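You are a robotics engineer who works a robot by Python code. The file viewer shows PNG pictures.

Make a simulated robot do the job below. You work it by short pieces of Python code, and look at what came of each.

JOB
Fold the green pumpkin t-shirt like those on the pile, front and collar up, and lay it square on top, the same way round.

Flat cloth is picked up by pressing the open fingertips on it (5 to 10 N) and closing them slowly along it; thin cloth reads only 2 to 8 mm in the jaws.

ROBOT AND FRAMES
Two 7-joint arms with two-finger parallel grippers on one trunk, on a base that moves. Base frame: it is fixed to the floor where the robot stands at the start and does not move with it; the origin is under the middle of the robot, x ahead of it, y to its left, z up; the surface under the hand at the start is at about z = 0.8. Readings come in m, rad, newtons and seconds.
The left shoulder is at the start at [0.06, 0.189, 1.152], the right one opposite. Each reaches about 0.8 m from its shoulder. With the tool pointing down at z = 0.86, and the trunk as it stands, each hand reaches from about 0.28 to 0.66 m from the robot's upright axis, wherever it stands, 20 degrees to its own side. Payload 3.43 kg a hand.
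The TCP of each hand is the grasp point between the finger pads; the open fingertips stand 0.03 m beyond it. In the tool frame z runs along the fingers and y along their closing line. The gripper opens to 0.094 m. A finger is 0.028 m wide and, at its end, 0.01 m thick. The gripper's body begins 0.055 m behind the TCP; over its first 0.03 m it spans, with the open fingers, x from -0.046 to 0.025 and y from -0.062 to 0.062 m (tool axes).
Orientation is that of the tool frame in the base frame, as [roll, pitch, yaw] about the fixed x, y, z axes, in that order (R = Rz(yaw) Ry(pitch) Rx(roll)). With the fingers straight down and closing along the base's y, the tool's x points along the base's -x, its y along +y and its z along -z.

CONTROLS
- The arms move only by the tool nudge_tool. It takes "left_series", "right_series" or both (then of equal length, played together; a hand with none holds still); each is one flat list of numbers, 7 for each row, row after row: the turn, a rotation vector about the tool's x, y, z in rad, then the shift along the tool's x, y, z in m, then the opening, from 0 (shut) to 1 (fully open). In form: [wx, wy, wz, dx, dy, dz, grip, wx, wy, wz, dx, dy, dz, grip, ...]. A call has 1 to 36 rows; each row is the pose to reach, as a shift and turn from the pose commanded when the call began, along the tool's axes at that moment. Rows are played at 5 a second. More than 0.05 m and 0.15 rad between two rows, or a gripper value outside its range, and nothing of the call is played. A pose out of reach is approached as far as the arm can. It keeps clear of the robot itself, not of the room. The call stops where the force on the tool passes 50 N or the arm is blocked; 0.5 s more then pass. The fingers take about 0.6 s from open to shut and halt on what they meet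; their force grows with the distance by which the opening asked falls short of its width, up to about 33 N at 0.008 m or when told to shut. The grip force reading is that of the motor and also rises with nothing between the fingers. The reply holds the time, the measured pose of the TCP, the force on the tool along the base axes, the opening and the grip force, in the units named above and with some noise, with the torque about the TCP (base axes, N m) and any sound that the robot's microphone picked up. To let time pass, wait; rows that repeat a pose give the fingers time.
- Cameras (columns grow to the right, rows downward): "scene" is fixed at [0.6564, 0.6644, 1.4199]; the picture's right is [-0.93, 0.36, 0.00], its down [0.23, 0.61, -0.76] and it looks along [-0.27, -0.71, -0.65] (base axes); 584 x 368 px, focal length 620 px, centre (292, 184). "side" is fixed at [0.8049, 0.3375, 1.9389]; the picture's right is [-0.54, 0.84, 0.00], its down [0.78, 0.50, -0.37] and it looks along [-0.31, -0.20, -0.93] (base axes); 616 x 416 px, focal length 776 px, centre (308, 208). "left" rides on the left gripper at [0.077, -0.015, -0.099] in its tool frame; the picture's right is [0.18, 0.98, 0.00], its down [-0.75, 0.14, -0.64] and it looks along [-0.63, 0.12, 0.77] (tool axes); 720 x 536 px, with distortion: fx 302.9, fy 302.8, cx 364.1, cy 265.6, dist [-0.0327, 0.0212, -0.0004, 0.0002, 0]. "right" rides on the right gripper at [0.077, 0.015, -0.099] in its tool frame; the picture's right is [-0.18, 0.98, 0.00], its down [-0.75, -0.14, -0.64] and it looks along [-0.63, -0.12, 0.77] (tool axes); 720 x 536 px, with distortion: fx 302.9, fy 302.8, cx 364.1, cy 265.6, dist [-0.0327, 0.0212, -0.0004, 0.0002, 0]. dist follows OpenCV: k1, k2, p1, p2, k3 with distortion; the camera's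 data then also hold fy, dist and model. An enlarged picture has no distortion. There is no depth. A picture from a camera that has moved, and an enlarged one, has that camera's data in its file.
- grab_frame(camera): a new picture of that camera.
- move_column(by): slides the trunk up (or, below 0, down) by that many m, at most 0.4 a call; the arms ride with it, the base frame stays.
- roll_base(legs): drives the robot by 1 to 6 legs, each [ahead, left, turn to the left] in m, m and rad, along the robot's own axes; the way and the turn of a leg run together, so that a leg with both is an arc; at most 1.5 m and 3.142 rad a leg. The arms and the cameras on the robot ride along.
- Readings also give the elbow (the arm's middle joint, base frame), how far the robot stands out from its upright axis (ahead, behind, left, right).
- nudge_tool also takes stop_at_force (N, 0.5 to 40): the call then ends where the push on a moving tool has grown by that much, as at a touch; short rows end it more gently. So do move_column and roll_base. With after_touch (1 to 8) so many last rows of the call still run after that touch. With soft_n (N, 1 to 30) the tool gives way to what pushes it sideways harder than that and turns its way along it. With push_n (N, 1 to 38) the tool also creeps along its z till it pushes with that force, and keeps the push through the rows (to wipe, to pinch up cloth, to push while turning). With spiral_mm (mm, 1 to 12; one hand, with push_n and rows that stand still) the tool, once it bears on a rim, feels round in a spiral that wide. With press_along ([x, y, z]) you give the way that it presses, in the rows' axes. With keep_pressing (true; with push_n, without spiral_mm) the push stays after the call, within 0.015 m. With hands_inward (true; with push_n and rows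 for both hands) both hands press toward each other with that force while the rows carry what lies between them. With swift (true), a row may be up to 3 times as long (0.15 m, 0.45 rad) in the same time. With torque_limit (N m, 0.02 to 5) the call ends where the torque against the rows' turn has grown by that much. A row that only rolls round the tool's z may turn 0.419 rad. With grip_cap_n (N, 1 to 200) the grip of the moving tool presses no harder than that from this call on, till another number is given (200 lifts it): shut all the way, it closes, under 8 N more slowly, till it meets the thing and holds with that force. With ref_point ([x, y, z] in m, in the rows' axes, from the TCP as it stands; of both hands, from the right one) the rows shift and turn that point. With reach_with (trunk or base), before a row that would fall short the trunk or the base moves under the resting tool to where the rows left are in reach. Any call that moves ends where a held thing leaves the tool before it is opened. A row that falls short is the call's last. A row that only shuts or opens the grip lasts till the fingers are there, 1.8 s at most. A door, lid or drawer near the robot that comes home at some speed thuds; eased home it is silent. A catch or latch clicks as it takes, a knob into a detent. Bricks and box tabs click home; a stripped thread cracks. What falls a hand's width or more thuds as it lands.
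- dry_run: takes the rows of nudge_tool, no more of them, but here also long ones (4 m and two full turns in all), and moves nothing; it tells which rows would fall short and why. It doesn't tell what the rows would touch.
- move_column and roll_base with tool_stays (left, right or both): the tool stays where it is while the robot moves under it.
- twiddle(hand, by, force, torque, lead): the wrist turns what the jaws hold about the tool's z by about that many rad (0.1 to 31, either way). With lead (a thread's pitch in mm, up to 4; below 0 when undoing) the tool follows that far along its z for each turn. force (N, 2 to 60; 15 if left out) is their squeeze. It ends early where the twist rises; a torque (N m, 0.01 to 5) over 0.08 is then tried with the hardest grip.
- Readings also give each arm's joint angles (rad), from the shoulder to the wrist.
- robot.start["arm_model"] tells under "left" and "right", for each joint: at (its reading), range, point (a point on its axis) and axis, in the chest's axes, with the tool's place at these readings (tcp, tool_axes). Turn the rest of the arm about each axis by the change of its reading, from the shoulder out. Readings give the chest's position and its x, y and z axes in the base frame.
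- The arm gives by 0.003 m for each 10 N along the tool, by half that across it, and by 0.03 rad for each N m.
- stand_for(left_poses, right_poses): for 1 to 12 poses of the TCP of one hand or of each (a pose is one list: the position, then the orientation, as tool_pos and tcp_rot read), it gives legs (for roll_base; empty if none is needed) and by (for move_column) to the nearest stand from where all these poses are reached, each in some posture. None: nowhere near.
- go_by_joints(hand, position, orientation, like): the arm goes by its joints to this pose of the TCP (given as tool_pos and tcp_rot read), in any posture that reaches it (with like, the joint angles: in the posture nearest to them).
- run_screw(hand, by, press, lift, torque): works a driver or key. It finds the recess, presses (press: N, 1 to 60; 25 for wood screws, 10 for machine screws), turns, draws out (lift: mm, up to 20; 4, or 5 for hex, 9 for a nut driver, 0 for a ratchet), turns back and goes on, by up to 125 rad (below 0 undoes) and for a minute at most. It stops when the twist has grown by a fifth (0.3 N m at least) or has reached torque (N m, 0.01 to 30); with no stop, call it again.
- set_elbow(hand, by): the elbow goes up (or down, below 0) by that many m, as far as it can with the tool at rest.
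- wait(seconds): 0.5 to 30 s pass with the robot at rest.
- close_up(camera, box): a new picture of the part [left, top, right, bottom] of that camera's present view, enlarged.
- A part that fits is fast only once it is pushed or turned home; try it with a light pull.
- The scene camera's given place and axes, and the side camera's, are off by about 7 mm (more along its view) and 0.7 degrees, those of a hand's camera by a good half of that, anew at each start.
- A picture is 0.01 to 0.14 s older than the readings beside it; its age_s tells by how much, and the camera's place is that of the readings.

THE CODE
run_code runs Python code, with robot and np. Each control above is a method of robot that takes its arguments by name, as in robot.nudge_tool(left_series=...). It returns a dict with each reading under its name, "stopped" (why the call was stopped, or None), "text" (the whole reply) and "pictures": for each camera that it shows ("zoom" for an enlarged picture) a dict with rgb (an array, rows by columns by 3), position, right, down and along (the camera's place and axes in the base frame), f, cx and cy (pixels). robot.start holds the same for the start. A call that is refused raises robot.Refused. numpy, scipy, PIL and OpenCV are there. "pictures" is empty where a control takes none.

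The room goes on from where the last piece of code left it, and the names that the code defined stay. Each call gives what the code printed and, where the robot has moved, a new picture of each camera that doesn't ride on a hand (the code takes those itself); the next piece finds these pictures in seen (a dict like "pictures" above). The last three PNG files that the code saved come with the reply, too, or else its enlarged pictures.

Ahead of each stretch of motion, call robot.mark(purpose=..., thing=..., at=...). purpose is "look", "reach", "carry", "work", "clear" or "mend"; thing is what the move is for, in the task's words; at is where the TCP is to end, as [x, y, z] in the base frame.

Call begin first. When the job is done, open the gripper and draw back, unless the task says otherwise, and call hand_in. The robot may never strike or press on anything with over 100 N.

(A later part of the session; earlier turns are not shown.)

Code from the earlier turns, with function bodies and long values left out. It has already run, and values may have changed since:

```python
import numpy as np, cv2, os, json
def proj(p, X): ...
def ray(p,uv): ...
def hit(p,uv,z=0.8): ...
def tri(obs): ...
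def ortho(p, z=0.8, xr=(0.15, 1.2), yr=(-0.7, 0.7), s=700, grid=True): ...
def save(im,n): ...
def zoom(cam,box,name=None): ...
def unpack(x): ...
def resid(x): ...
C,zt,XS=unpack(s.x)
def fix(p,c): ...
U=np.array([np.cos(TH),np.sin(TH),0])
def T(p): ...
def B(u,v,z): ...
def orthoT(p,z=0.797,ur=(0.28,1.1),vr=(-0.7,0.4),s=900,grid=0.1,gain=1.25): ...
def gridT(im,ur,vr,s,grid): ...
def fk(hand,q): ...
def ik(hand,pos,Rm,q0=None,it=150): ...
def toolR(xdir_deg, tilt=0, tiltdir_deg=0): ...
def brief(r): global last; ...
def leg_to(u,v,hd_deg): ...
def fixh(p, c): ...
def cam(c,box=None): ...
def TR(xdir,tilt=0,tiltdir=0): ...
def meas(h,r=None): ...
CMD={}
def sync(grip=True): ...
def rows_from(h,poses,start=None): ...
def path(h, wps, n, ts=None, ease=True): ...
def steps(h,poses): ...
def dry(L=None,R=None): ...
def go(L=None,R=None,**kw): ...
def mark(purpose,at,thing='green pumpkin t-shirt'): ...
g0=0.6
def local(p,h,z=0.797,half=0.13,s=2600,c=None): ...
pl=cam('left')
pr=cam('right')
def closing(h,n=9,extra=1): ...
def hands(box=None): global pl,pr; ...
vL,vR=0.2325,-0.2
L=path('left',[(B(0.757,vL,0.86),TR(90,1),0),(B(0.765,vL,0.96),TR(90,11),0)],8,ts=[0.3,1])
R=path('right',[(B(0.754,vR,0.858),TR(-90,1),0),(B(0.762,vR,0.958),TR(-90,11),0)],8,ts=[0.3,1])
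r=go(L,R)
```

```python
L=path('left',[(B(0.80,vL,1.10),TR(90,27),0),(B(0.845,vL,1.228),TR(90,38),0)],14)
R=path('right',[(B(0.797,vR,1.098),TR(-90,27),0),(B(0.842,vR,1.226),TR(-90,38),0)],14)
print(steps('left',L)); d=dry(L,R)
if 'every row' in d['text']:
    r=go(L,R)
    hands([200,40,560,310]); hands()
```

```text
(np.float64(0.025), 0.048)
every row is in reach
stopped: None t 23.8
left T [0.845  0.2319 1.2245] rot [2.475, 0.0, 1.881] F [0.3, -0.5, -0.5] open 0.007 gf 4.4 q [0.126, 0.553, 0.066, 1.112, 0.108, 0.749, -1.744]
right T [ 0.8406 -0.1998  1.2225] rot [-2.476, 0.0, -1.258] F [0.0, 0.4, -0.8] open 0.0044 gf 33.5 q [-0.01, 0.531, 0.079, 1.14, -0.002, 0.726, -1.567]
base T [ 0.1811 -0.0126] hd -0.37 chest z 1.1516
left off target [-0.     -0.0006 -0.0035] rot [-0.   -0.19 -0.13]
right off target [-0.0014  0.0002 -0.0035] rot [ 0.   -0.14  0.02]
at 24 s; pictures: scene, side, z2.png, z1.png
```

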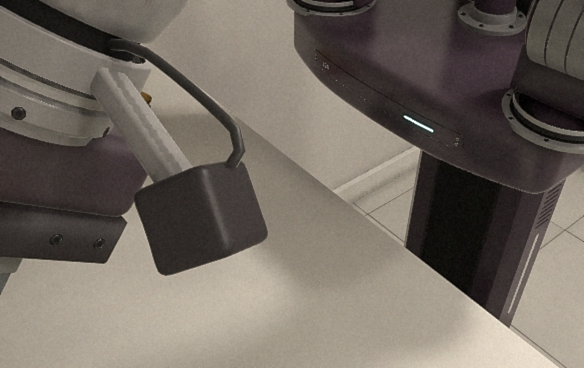

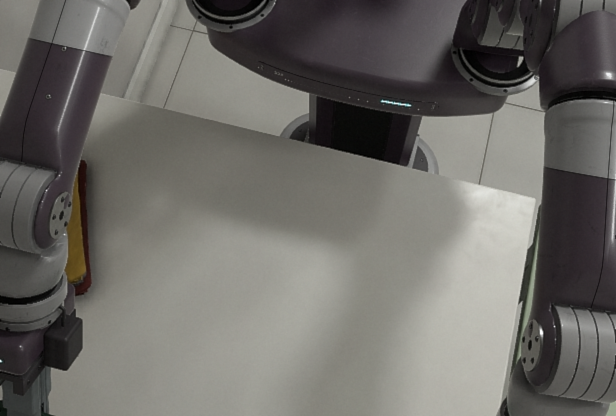

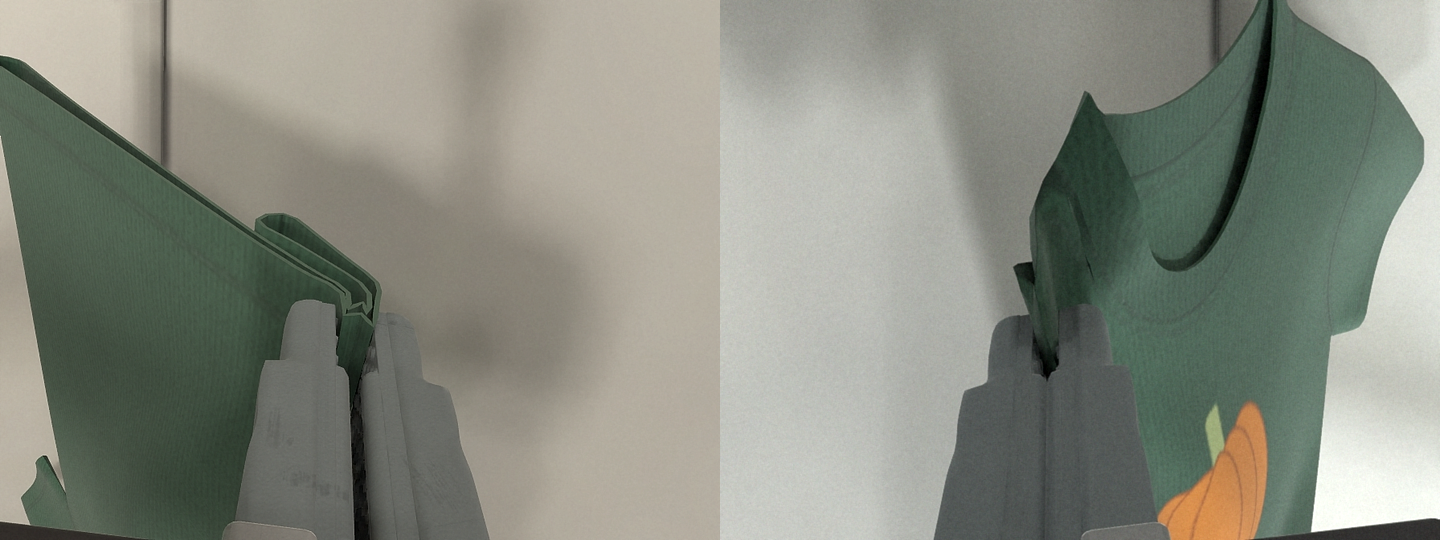

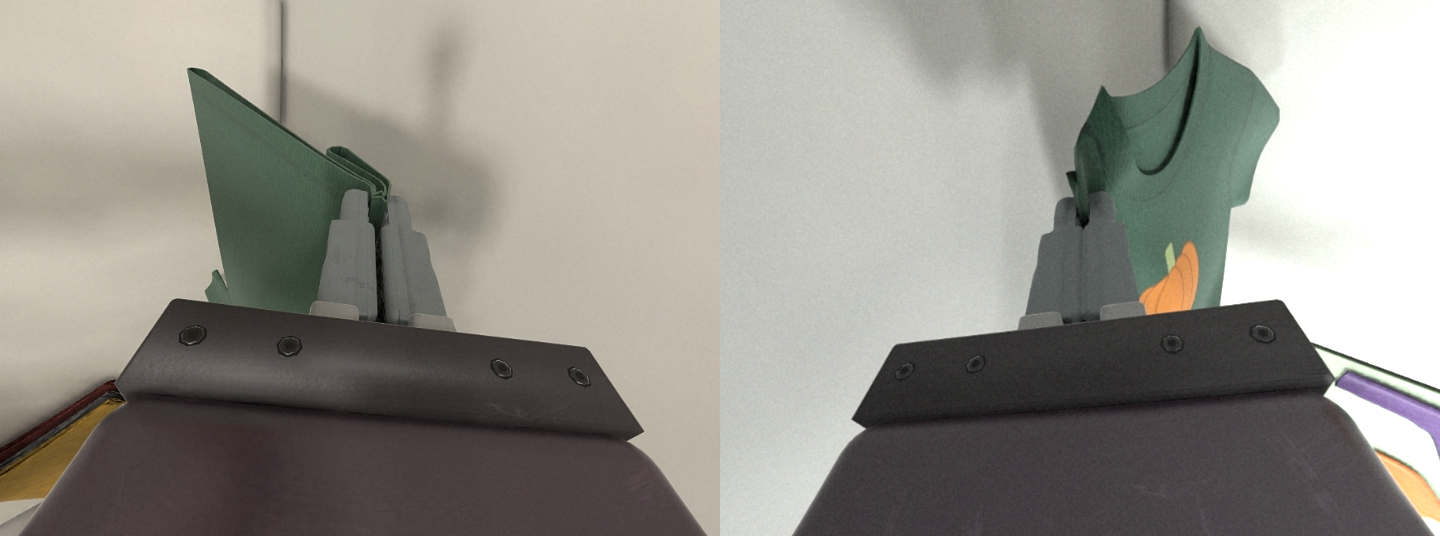

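```python
print('sleeve tip',tri([(pl,(215,270)),(pr,(558,112))]))
def tip(u,v,z,xd,tilt=0,td=0,g=0):
    Rm=TR(xd,tilt,td); return (B(u,v,z)-0.03*Rm[:,2],Rm,g)
way=[(0.825,1.165,37),(0.72,1.062,30),(0.58,0.928,17),(0.48,0.838,6),(0.42,0.810,0)]
L=path('left',[tip(u,vL,z,90,t) for u,z,t in way],30)
R=path('right',[tip(u-0.002,vR,z-0.002,-90,t) for u,z,t in way],30)
print(steps('left',L)); d=dry(L,R)
if 'every row' in d['text']:
    mark('work',L[-1][0])
    r=go(L,R)
    hands([200,40,560,310]); hands()
    save(orthoT(cam('side'),z=0.803,ur=(0.3,0.9),vr=(-0.45,0.35),s=1300,grid=0.05,gain=1.6),'z3.png')
```

```text
sleeve tip (array([0.86177698, 0.13973214, 0.79733525]), [np.float64(0.013167476468454458), np.float64(0.013167476468454646)])
(np.float64(0.024), 0.033)
every row is in reach
stopped: None t 31.5
left T [0.4199 0.2328 0.8368] rot [3.136, -0.005, 1.878] F [1.5, -0.8, 2.0] open 0.0073 gf 5.4 q [0.314, -0.087, 1.429, 1.796, 0.529, -0.005, -2.41]
right T [ 0.4162 -0.1992  0.8359] rot [-3.136, 0.004, -1.26] F [0.3, 0.9, 1.7] open 0.0044 gf 32.8 q [-0.017, 0.449, 0.824, 2.203, -0.009, -0.34, -1.552]
base T [ 0.1811 -0.0126] hd -0.37 chest z 1.1516
left off target [-0.0001  0.0003 -0.0032] rot [ 0.29 -0.32 -0.3 ]
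right off target [-0.0018  0.0008 -0.0021] rot [ 0.23 -0.32 -0.09]
at 31 s; pictures: scene, side, z2.png, z1.png, z3.png
```

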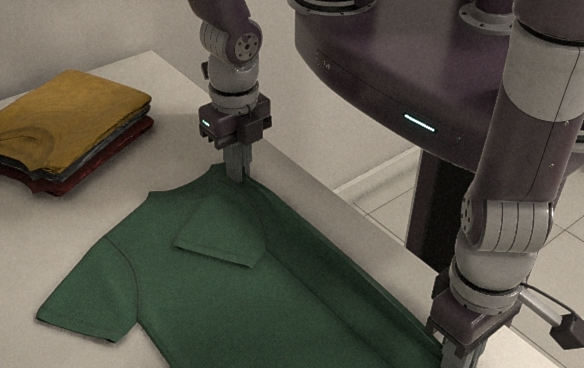

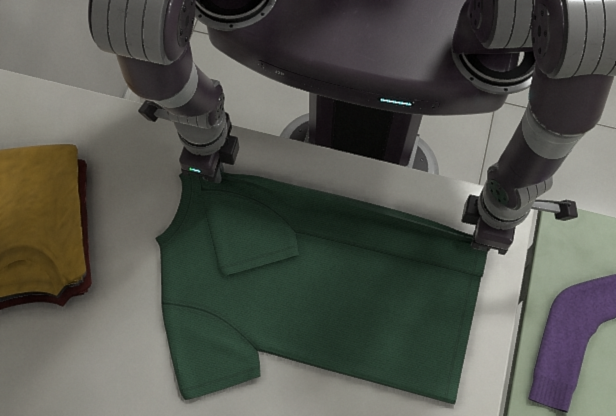

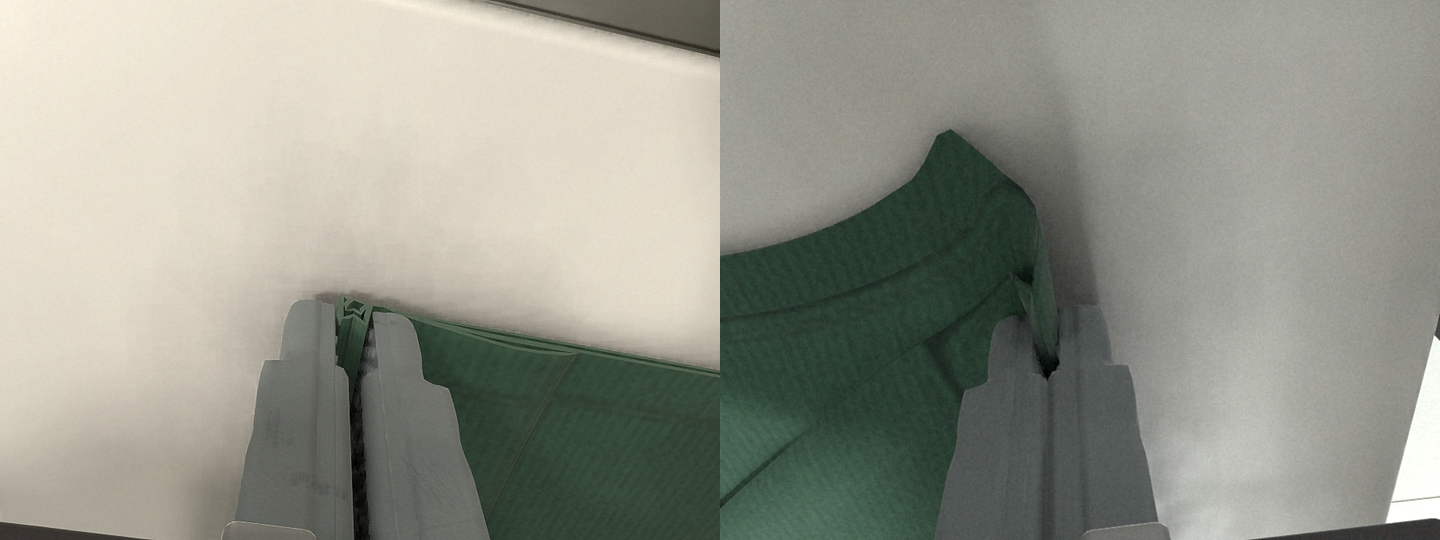

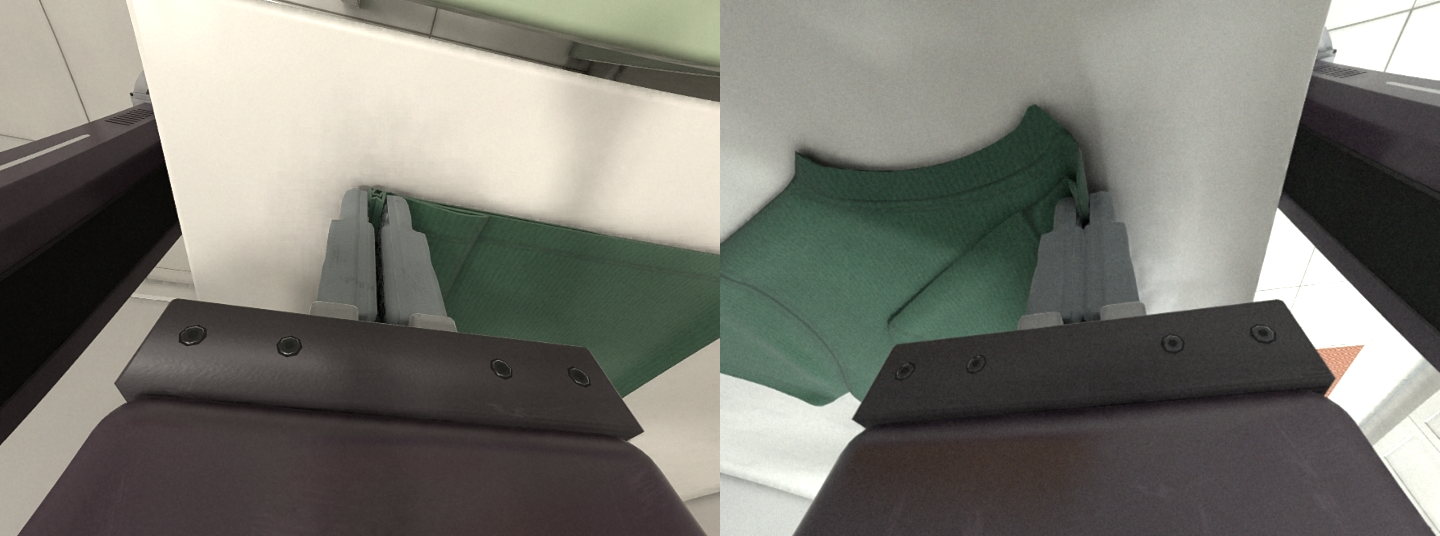

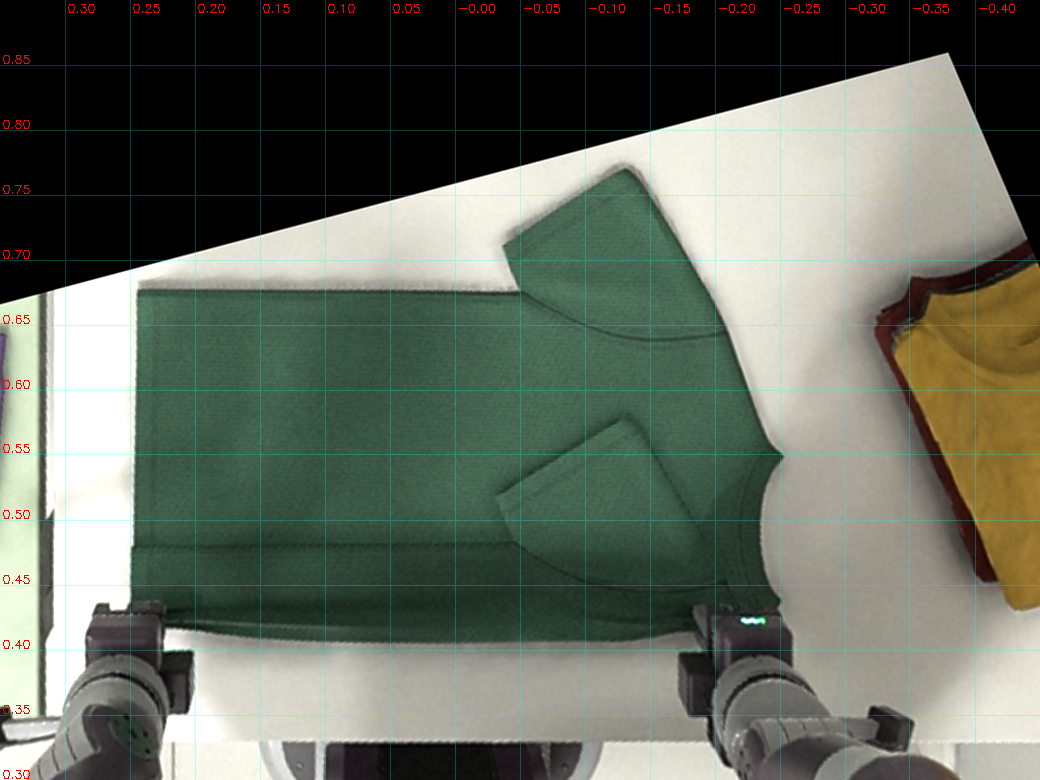

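```python
g1=0.37
def chain(h,segs):
    keep=CMD[h]; out=[]
    for wps,n,kw in segs:
        s=path(h,wps,n,**kw); out+=s; CMD[h]=s[-1]
    CMD[h]=keep; return out
def rel(h,v,xd,u0,z0):
    return [(B(u0-0.003,v,z0+0.003),TR(xd),0.0),(B(u0-0.010,v,z0+0.004),TR(xd),0.16),(B(u0-0.017,v,z0+0.006),TR(xd),0.3),(B(u0-0.019,v,z0+0.014),TR(xd),g1),(B(u0-0.018,v,z0+0.03),TR(xd),g1)]
L=rel('left',vL,90,0.42,0.84); R=rel('right',vR,-90,0.418,0.838)
kL,kR=CMD['left'],CMD['right']; CMD['left'],CMD['right']=L[-1],R[-1]
L2=path('left',[(B(0.43,0.232,0.90),TR(90),g1),(B(0.60,0.228,0.895),TR(90),g1),(B(0.654,0.226,0.846),TR(90),g1)],13)
R2=path('right',[(B(0.43,-0.195,0.90),TR(-90),g1),(B(0.67,-0.14,0.895),TR(-90),g1),(B(0.736,-0.127,0.844),TR(-90),g1)],13)
CMD['left'],CMD['right']=kL,kR
print(steps('left',L+L2),steps('right',R+R2)); d=dry(L+L2,R+R2)
if 'every row' in d['text']:
    mark('reach',L2[-1][0])
    r=go(L+L2,R+R2)
    hands(); save(np.hstack([local(pl,'left',z=0.802,half=0.1,s=3400),local(pr,'right',z=0.802,half=0.1,s=3400)]),'z2.png')
    save(orthoT(cam('side'),z=0.803,ur=(0.3,0.9),vr=(-0.45,0.35),s=1300,grid=0.05,gain=1.6),'z3.png')
```

```text
(np.float64(0.03), 0.0) (np.float64(0.039), 0.0)
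every row is in reach
stopped: None t 36.9
left T [0.6538 0.2266 0.8416] rot [3.141, -0.005, 1.88] F [0.2, 0.0, -0.3] open 0.0351 gf 0.0 q [0.127, 0.658, 0.724, 1.293, -0.01, 0.463, -1.684]
right T [ 0.7354 -0.1272  0.8409] rot [-3.142, -0.002, -1.26] F [-0.2, 0.4, 0.0] open 0.0346 gf 0.0 q [-0.157, 1.103, 0.173, 1.192, -0.003, 0.672, -1.415]
base T [ 0.1811 -0.0126] hd -0.37 chest z 1.1527
left off target [-0.0002  0.0006 -0.0044] rot [ 0.29 -0.03 -0.18]
right off target [-0.0006 -0.0002 -0.0031] rot [-0.11  0.02 -0.09]
at 37 s; pictures: scene, side, z1.png, z2.png, z3.png
```

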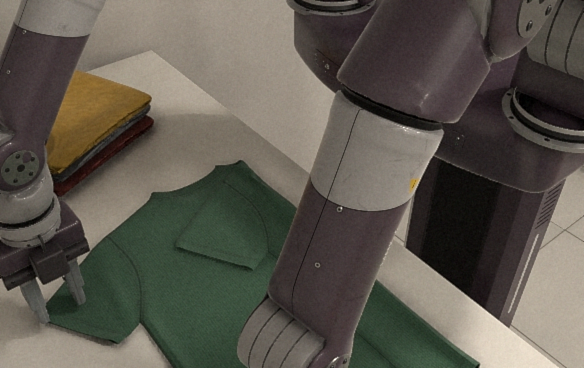

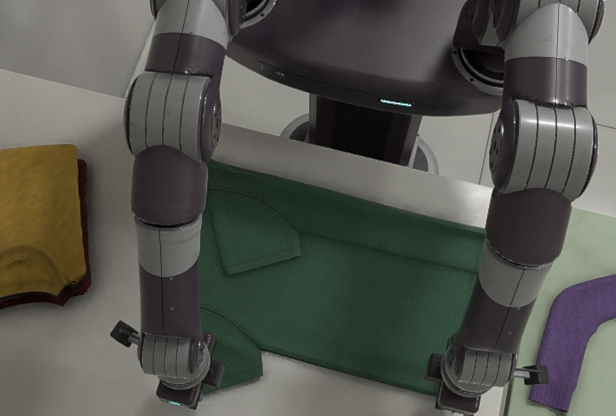

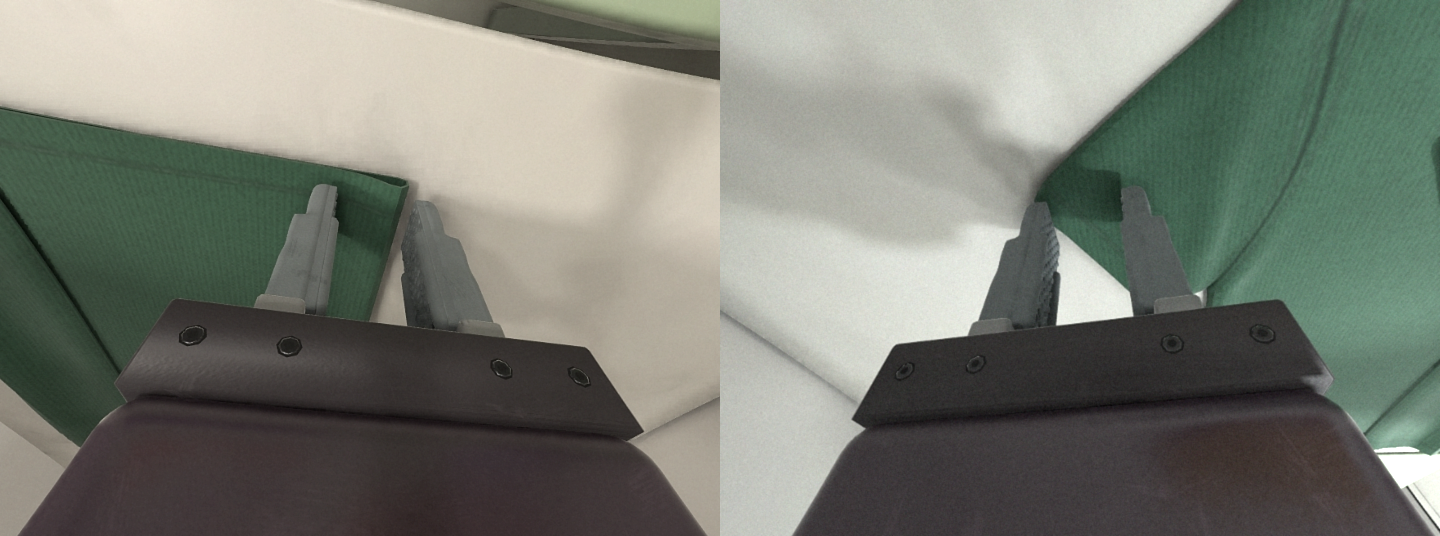

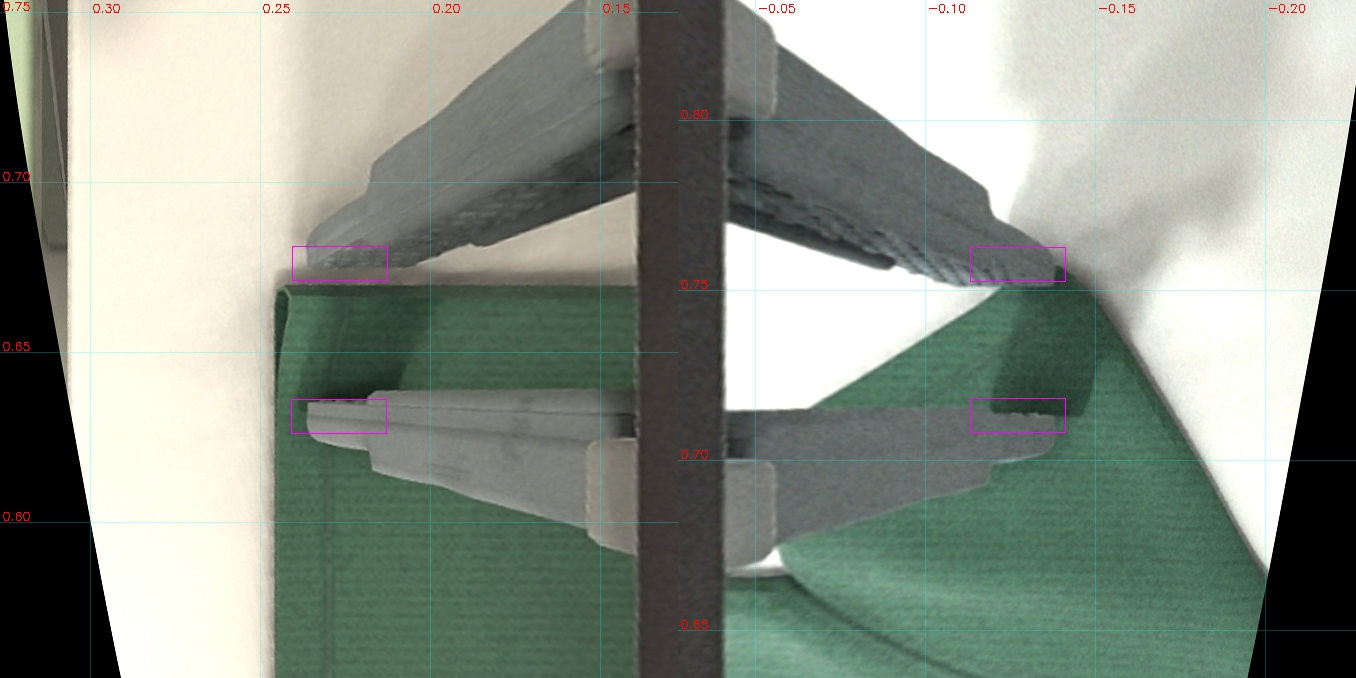

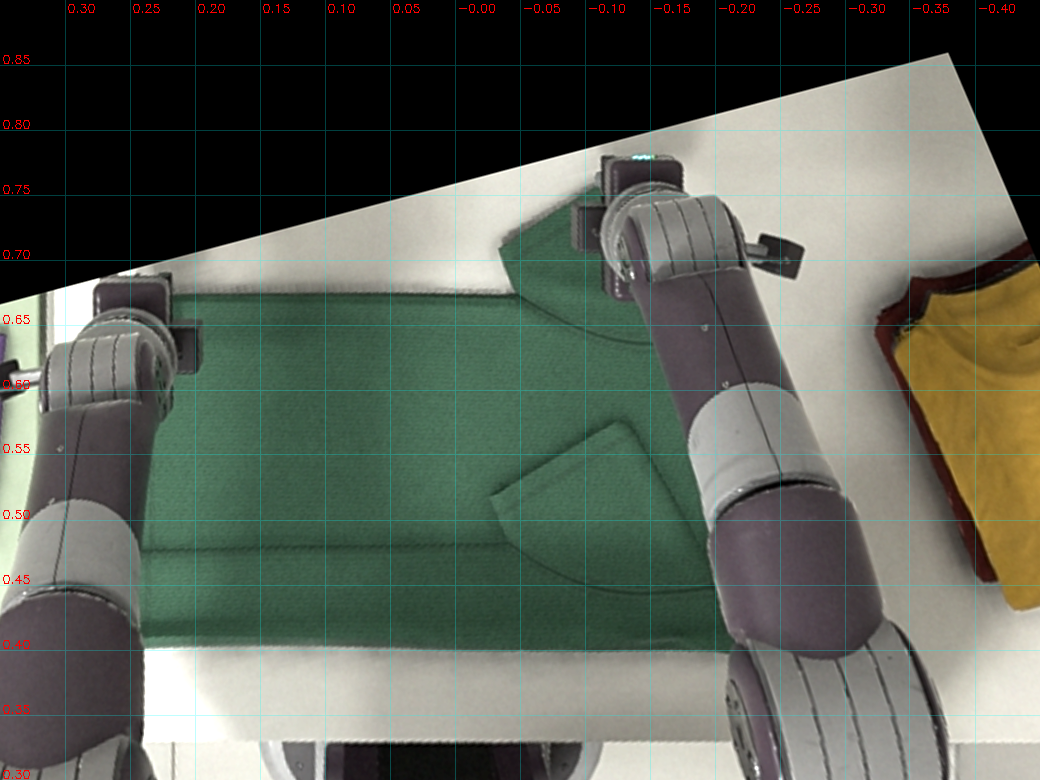

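```python
C['right']=(C['right'][0]+np.array([0,-0.004,0]),C['right'][1])
L=path('left',[(B(0.6450,0.2265,0.836),TR(90),g1)],2,ease=False)
R=path('right',[(B(0.7320,-0.133,0.834),TR(-90),g1)],2,ease=False)
r=go(L,R)
def pinch(h,shift,n=8,pre=4):
    p,Rm,g=CMD[h]; return [(p,Rm,g)]*pre+[(p+shift*k/n,Rm,g*(1-k/n)) for k in range(1,n+1)]
r=go([CMD['left']]*3,[CMD['right']]*3,push_n=7)
hands([240,110,500,300])
if min(r['left_contact_force'][2],r['right_contact_force'][2])>4.5:
    save(np.hstack([pl['rgb'],pr['rgb']]),'z3.png')
    r=go(pinch('left',-0.014*U,pre=0),pinch('right',-0.014*U,pre=0),push_n=7)
    hands([240,110,500,300]); hands()
```

```text
stopped: None t 37.7
left T [0.6453 0.227  0.8321] rot [3.141, -0.005, 1.88] F [0.6, 0.0, 0.9] open 0.0351 gf 0.1 q [0.131, 0.661, 0.745, 1.307, -0.01, 0.426, -1.686]
right T [ 0.7315 -0.133   0.8307] rot [-3.142, -0.002, -1.262] F [0.2, 0.1, 0.7] open 0.0346 gf 0.1 q [-0.147, 1.112, 0.187, 1.199, -0.002, 0.642, -1.428]
base T [ 0.1811 -0.0126] hd -0.37 chest z 1.1527
left off target [ 0.0003  0.0005 -0.0039] rot [ 0.29 -0.03 -0.18]
right off target [-0.0005  0.     -0.0033] rot [-0.11  0.02 -0.21]
stopped: None t 38.5
left T [0.6449 0.2267 0.8315] rot [-3.14, -0.005, 1.88] F [-0.1, 0.5, 6.8] open 0.0351 gf 0.0 q [0.129, 0.668, 0.742, 1.3, -0.014, 0.429, -1.684]
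right T [ 0.7316 -0.133   0.8297] rot [-3.138, 0.0, -1.262] F [0.6, -0.5, 6.5] open 0.0346 gf 0.1 q [-0.147, 1.119, 0.185, 1.192, -0.002, 0.641, -1.428]
base T [ 0.1811 -0.0126] hd -0.37 chest z 1.153
left off target [-0.0001  0.0002 -0.0045] rot [ 0.29  0.09 -0.18]
right off target [-0.0004 -0.     -0.0043] rot [-0.   -0.21 -0.21]
stopped: None t 40.6
left T [0.6322 0.2269 0.8316] rot [3.135, -0.002, 1.876] F [2.3, 0.6, 6.6] open 0.0039 gf 11.6 q [0.136, 0.627, 0.773, 1.351, -0.003, 0.382, -1.702]
right T [ 0.7184 -0.134   0.8297] rot [-3.135, 0.002, -1.258] F [1.7, 1.0, 7.0] open 0.0021 gf 32.7 q [-0.148, 1.068, 0.22, 1.262, 0.002, 0.585, -1.431]
base T [ 0.1811 -0.0126] hd -0.37 chest z 1.1528
left off target [0.0013 0.0002 0.0001] rot [ 0.11 -0.38 -0.41]
right off target [ 0.0008 -0.001   0.    ] rot [ 0.11 -0.38  0.02]
at 41 s; pictures: scene, side, z3.png, z2.png, z1.png
```

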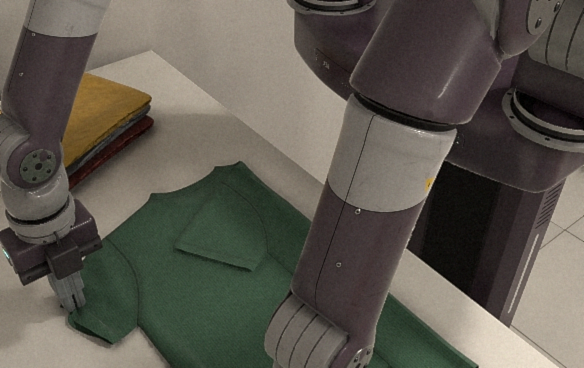

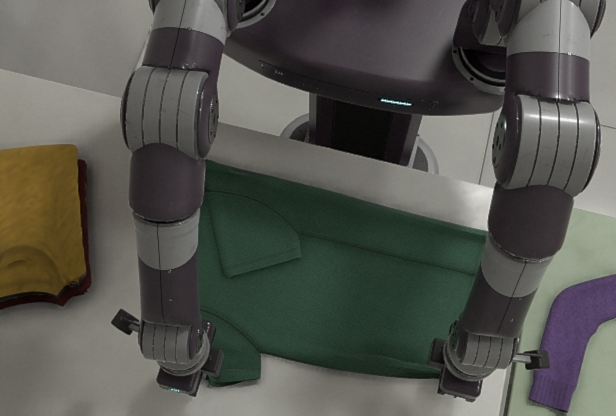

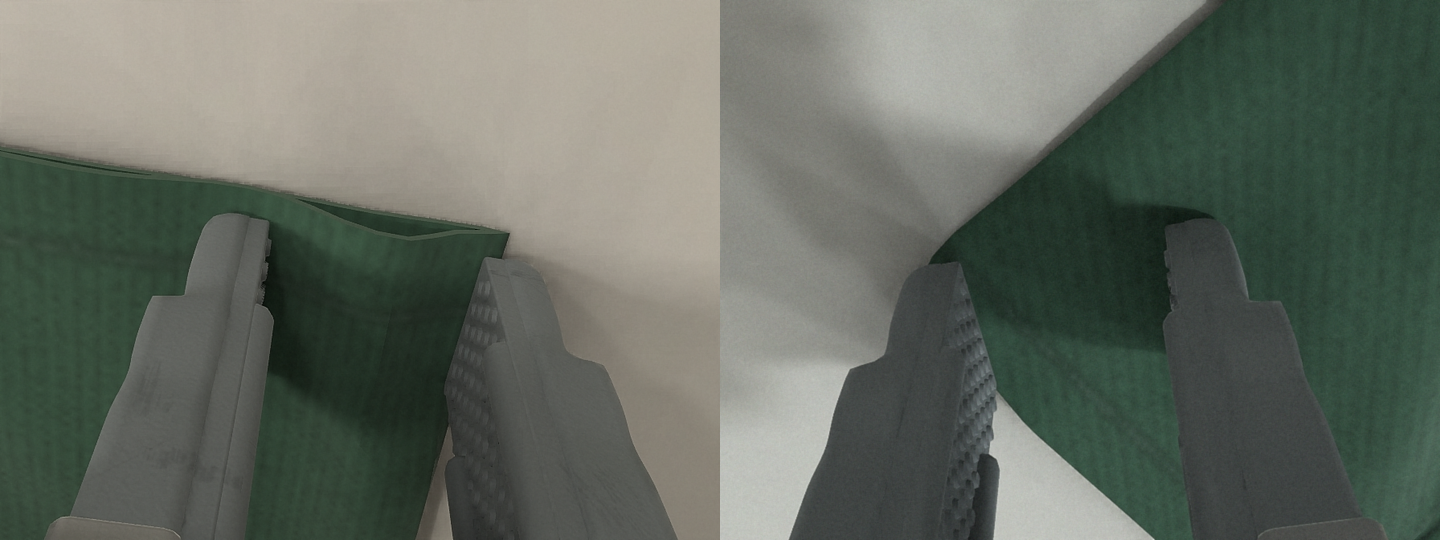

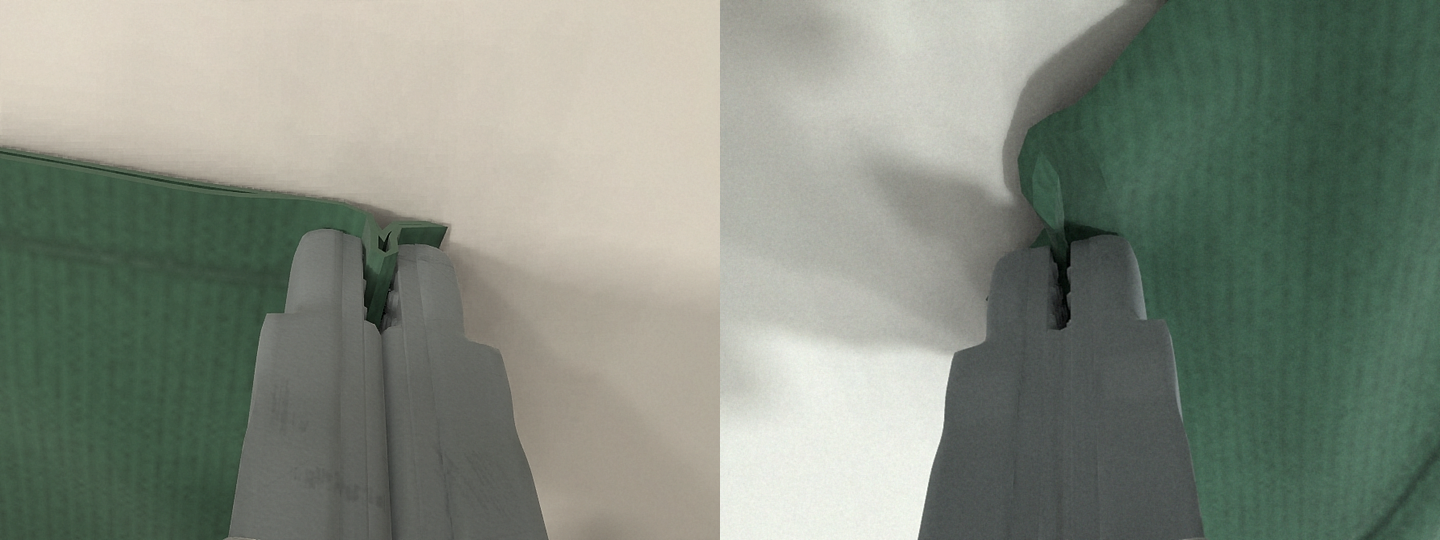

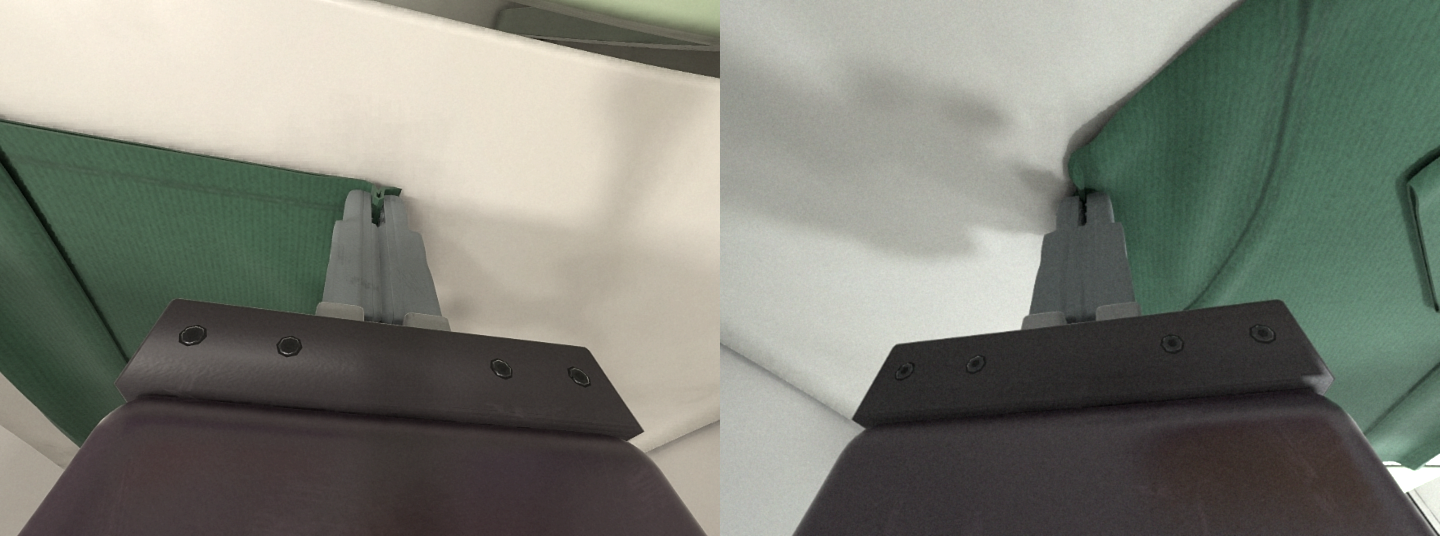

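```python
def arc(u0,u1,v,z0,z1,H,xd,t1,n):
    out=[]
    for k in range(1,n+1):
        s=k/n; s=0.6*s+0.4*(0.5-0.5*np.cos(np.pi*s)); a=np.pi*s
        out.append(tip((u0+u1)/2+(u0-u1)/2*np.cos(a),v,z0+(z1-z0)*s+H*np.sin(a),xd,t1*s))
    return out
L=arc(0.632,0.563,0.228,0.8025,0.8165,0.042,90,18,18)
R=arc(0.718,0.477,-0.134,0.801,0.819,0.105,-90,8,18)
print(steps('left',L),steps('right',R)); d=dry(L,R)
if 'every row' in d['text']:
    mark('work',L[-1][0])
    r=go(L,R)
    hands([200,40,560,310]); hands()
    save(orthoT(cam('side'),z=0.805,ur=(0.3,0.9),vr=(-0.45,0.35),s=1300,grid=0.05,gain=1.6),'z3.png')
```

```text
(np.float64(0.008), 0.021) (np.float64(0.026), 0.01)
every row is in reach
stopped: None t 44.9
left T [0.5533 0.2281 0.8429] rot [2.838, -0.002, 1.882] F [0.1, -0.2, 0.4] open 0.0039 gf 11.5 q [0.211, -0.166, 1.679, 1.3, 1.098, 0.068, -2.864]
right T [ 0.471  -0.1338  0.8451] rot [-2.998, 0.001, -1.258] F [0.2, 0.3, 0.1] open 0.0021 gf 33.1 q [-0.328, -0.227, 1.583, 1.59, -0.658, 0.072, -0.597]
base T [ 0.1811 -0.0126] hd -0.37 chest z 1.1528
left off target [-0.0004  0.0001 -0.0021] rot [ 0.11  0.61 -0.07]
right off target [-0.0019  0.0002 -0.0036] rot [ 0.06 -0.23  0.02]
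at 45 s; pictures: scene, side, z2.png, z1.png, z3.png
```

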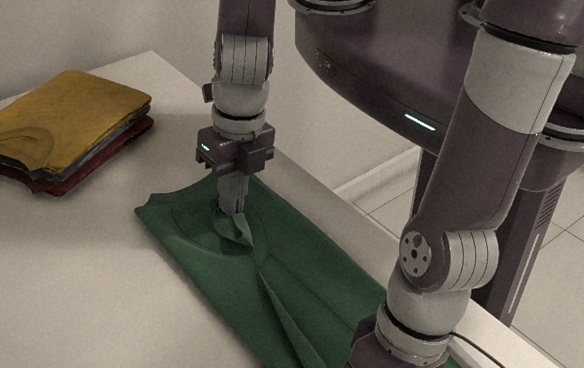

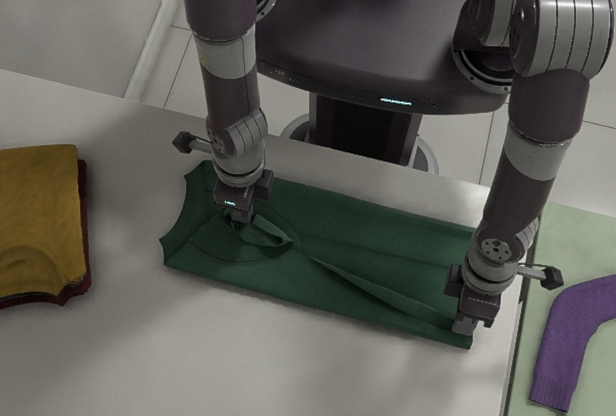

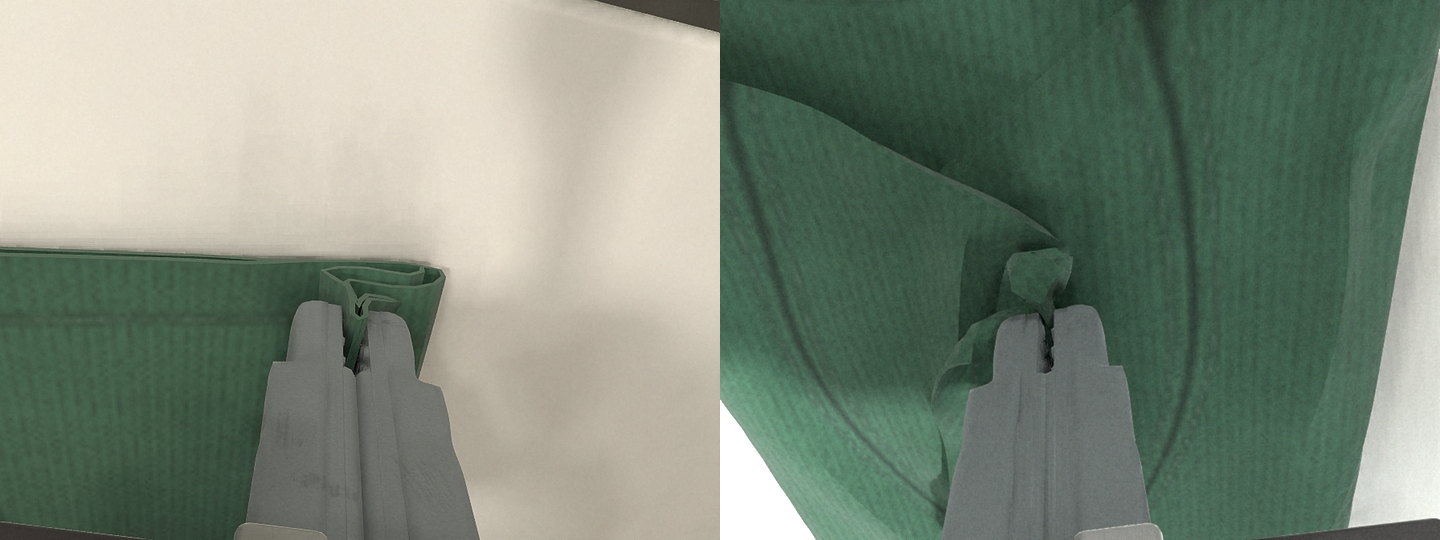

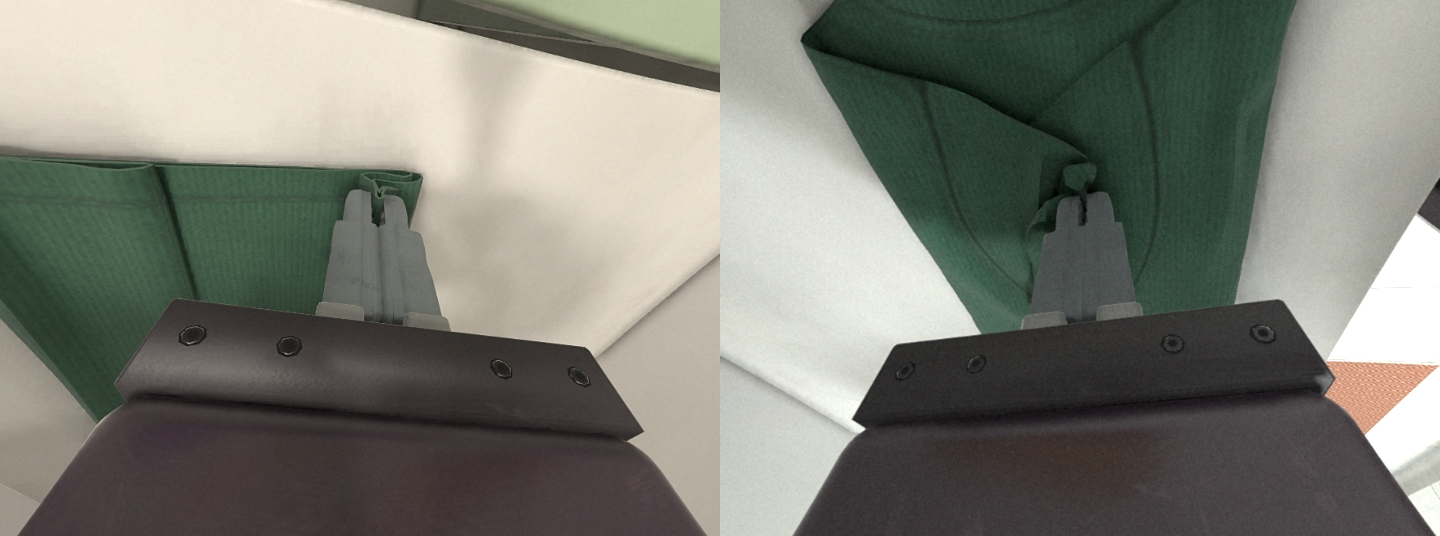

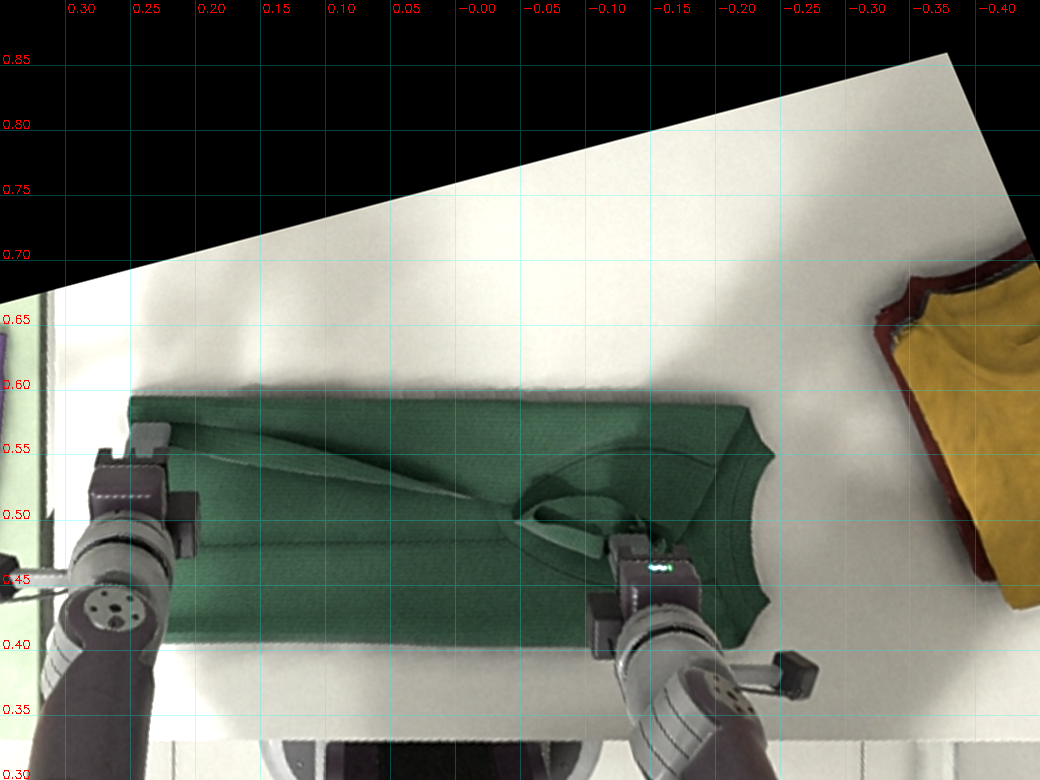

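```python
g2=0.34
L=chain('left',[([tip(0.556,0.228,0.818,90,14,g=0.12),tip(0.542,0.228,0.818,90,9,g=g2),tip(0.505,0.228,0.817,90,2,g=g2)],8,dict(ts=[0.25,0.5,1],ease=False)),
                ([tip(0.49,0.228,0.85,95,0,g=g2),tip(0.50,0.24,0.92,135,0,g=0.5)],9,dict(ts=[0.3,1]))])
R=chain('right',[([tip(0.470,-0.134,0.821,-90,6,g=0.12),tip(0.456,-0.134,0.822,-90,3,g=g2),tip(0.425,-0.134,0.823,-90,0,g=g2)],8,dict(ts=[0.25,0.5,1],ease=False)),
                ([tip(0.425,-0.134,0.855,-85,0,g=g2),tip(0.52,-0.09,0.92,-45,0,g=0.5)],9,dict(ts=[0.3,1]))])
print(steps('left',L),steps('right',R)); d=dry(L,R)
if 'every row' in d['text'] and max(steps('left',L)[1],steps('right',R)[1])<0.15:
    mark('clear',L[-1][0])
    r=go(L,R)
    hands()
    save(orthoT(cam('side'),z=0.805,ur=(0.3,0.9),vr=(-0.45,0.35),s=1300,grid=0.05,gain=1.6),'z3.png')
```

```text
(np.float64(0.014), 0.139) (np.float64(0.026), 0.139)
every row is in reach
stopped: None t 50.8
left T [0.4989 0.2402 0.9466] rot [3.14, 0.0, 2.667] F [0.1, 0.0, -0.3] open 0.0471 gf 0.0 q [0.25, 0.576, -0.147, 2.548, -0.005, 0.161, -1.025]
right T [ 0.5193 -0.0887  0.9463] rot [-3.141, 0.002, -0.475] F [0.0, 0.2, -0.1] open 0.0465 gf 0.1 q [-0.389, 0.415, 0.241, 2.19, 0.009, 0.295, -1.983]
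base T [ 0.1811 -0.0126] hd -0.37 chest z 1.1505
left off target [-0.0011  0.0002 -0.0034] rot [ 0.06 -0.06 -0.09]
right off target [-0.0007  0.0013 -0.0037] rot [ 0.11  0.06 -0.12]
at 51 s; pictures: scene, side, z1.png, z3.png
```

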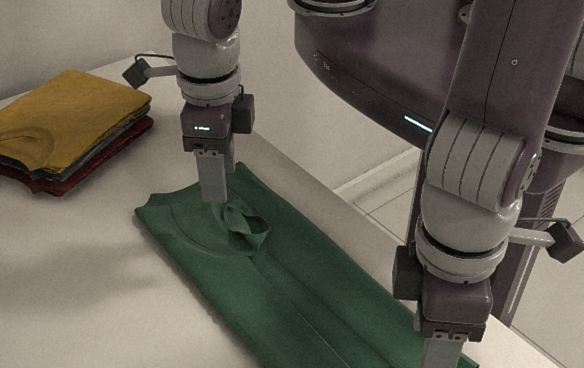

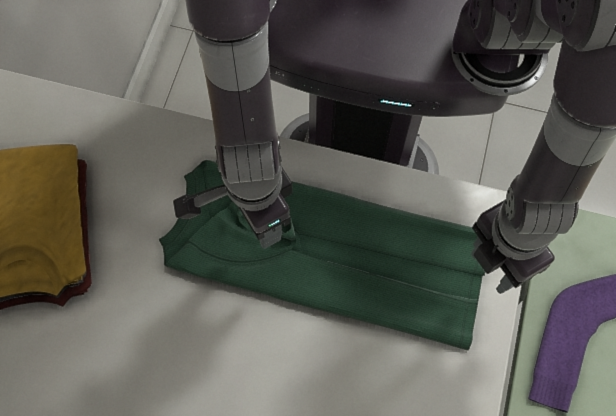

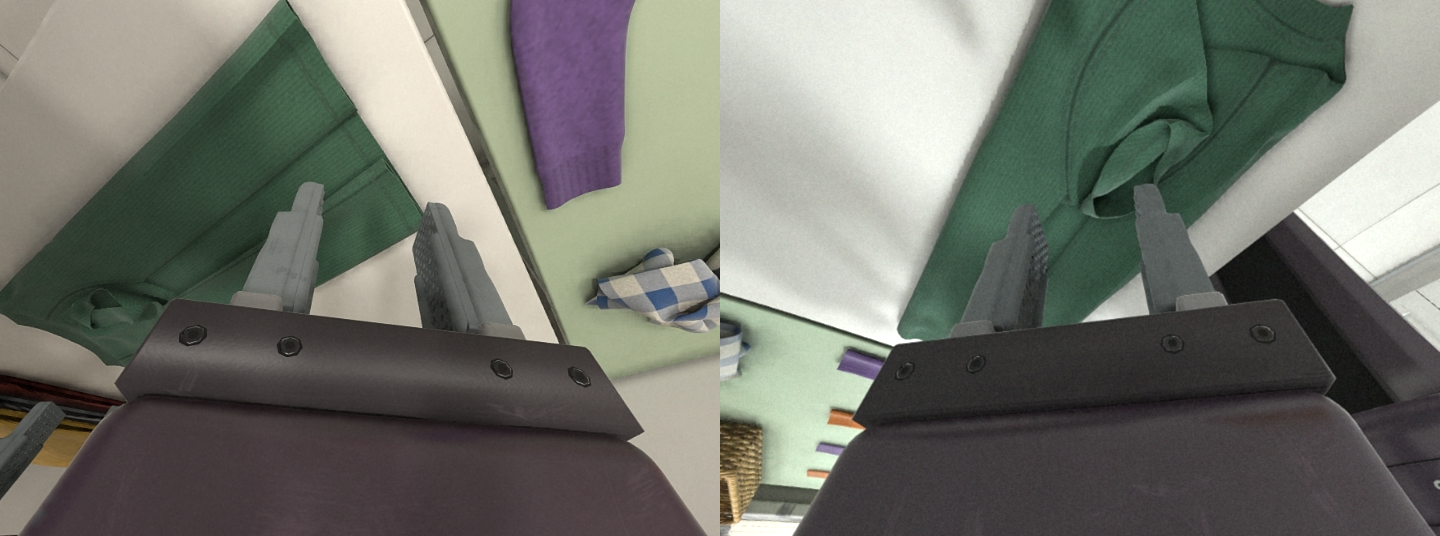

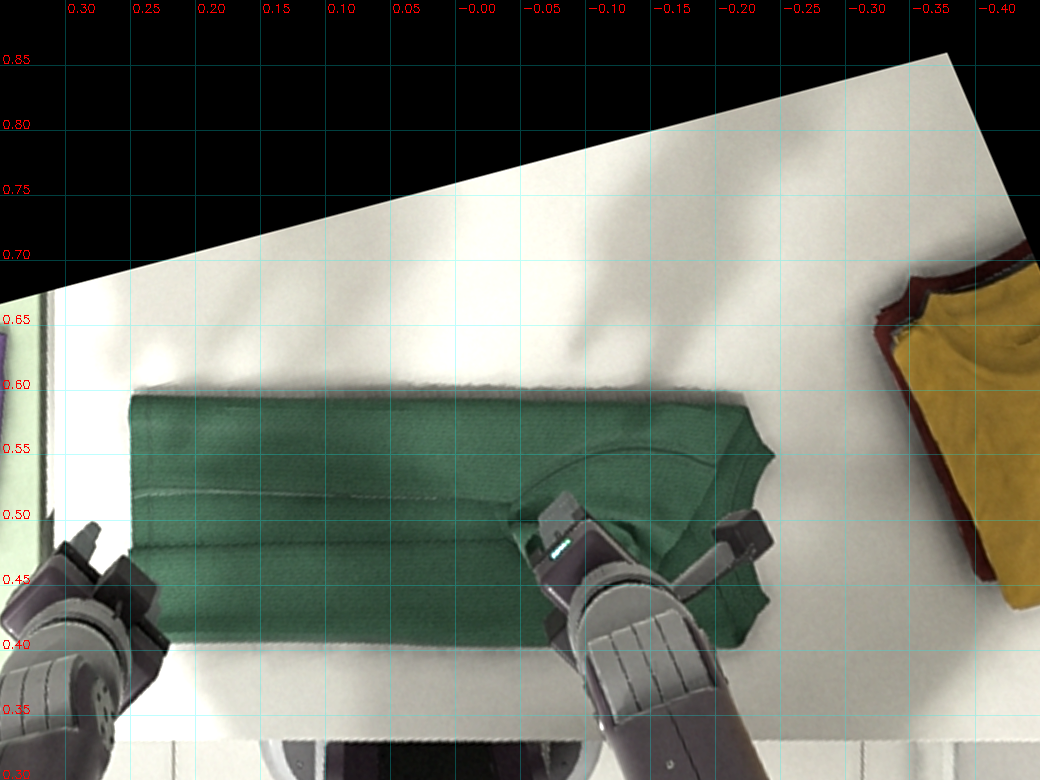

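```python
zs=cam('scene',[170,170,310,280]); zr=cam('right',[300,40,560,240]); zl=cam('left',[30,250,190,370])
save(np.clip(zs['rgb']*2.0,0,255).astype(np.uint8),'z1.png'); save(np.clip(np.hstack([zr['rgb'],zl['rgb']])*1.6,0,255).astype(np.uint8),'z2.png')
kw=dict(z=0.815,ur=(0.38,0.62),vr=(-0.26,0.02),s=2500,grid=0.05,gain=1.9)
save(np.hstack([orthoT(zs,**kw),orthoT(zr,**kw)]),'z3.png')
```

```text
at 51 s; pictures: z1.png, z2.png, z3.png
```

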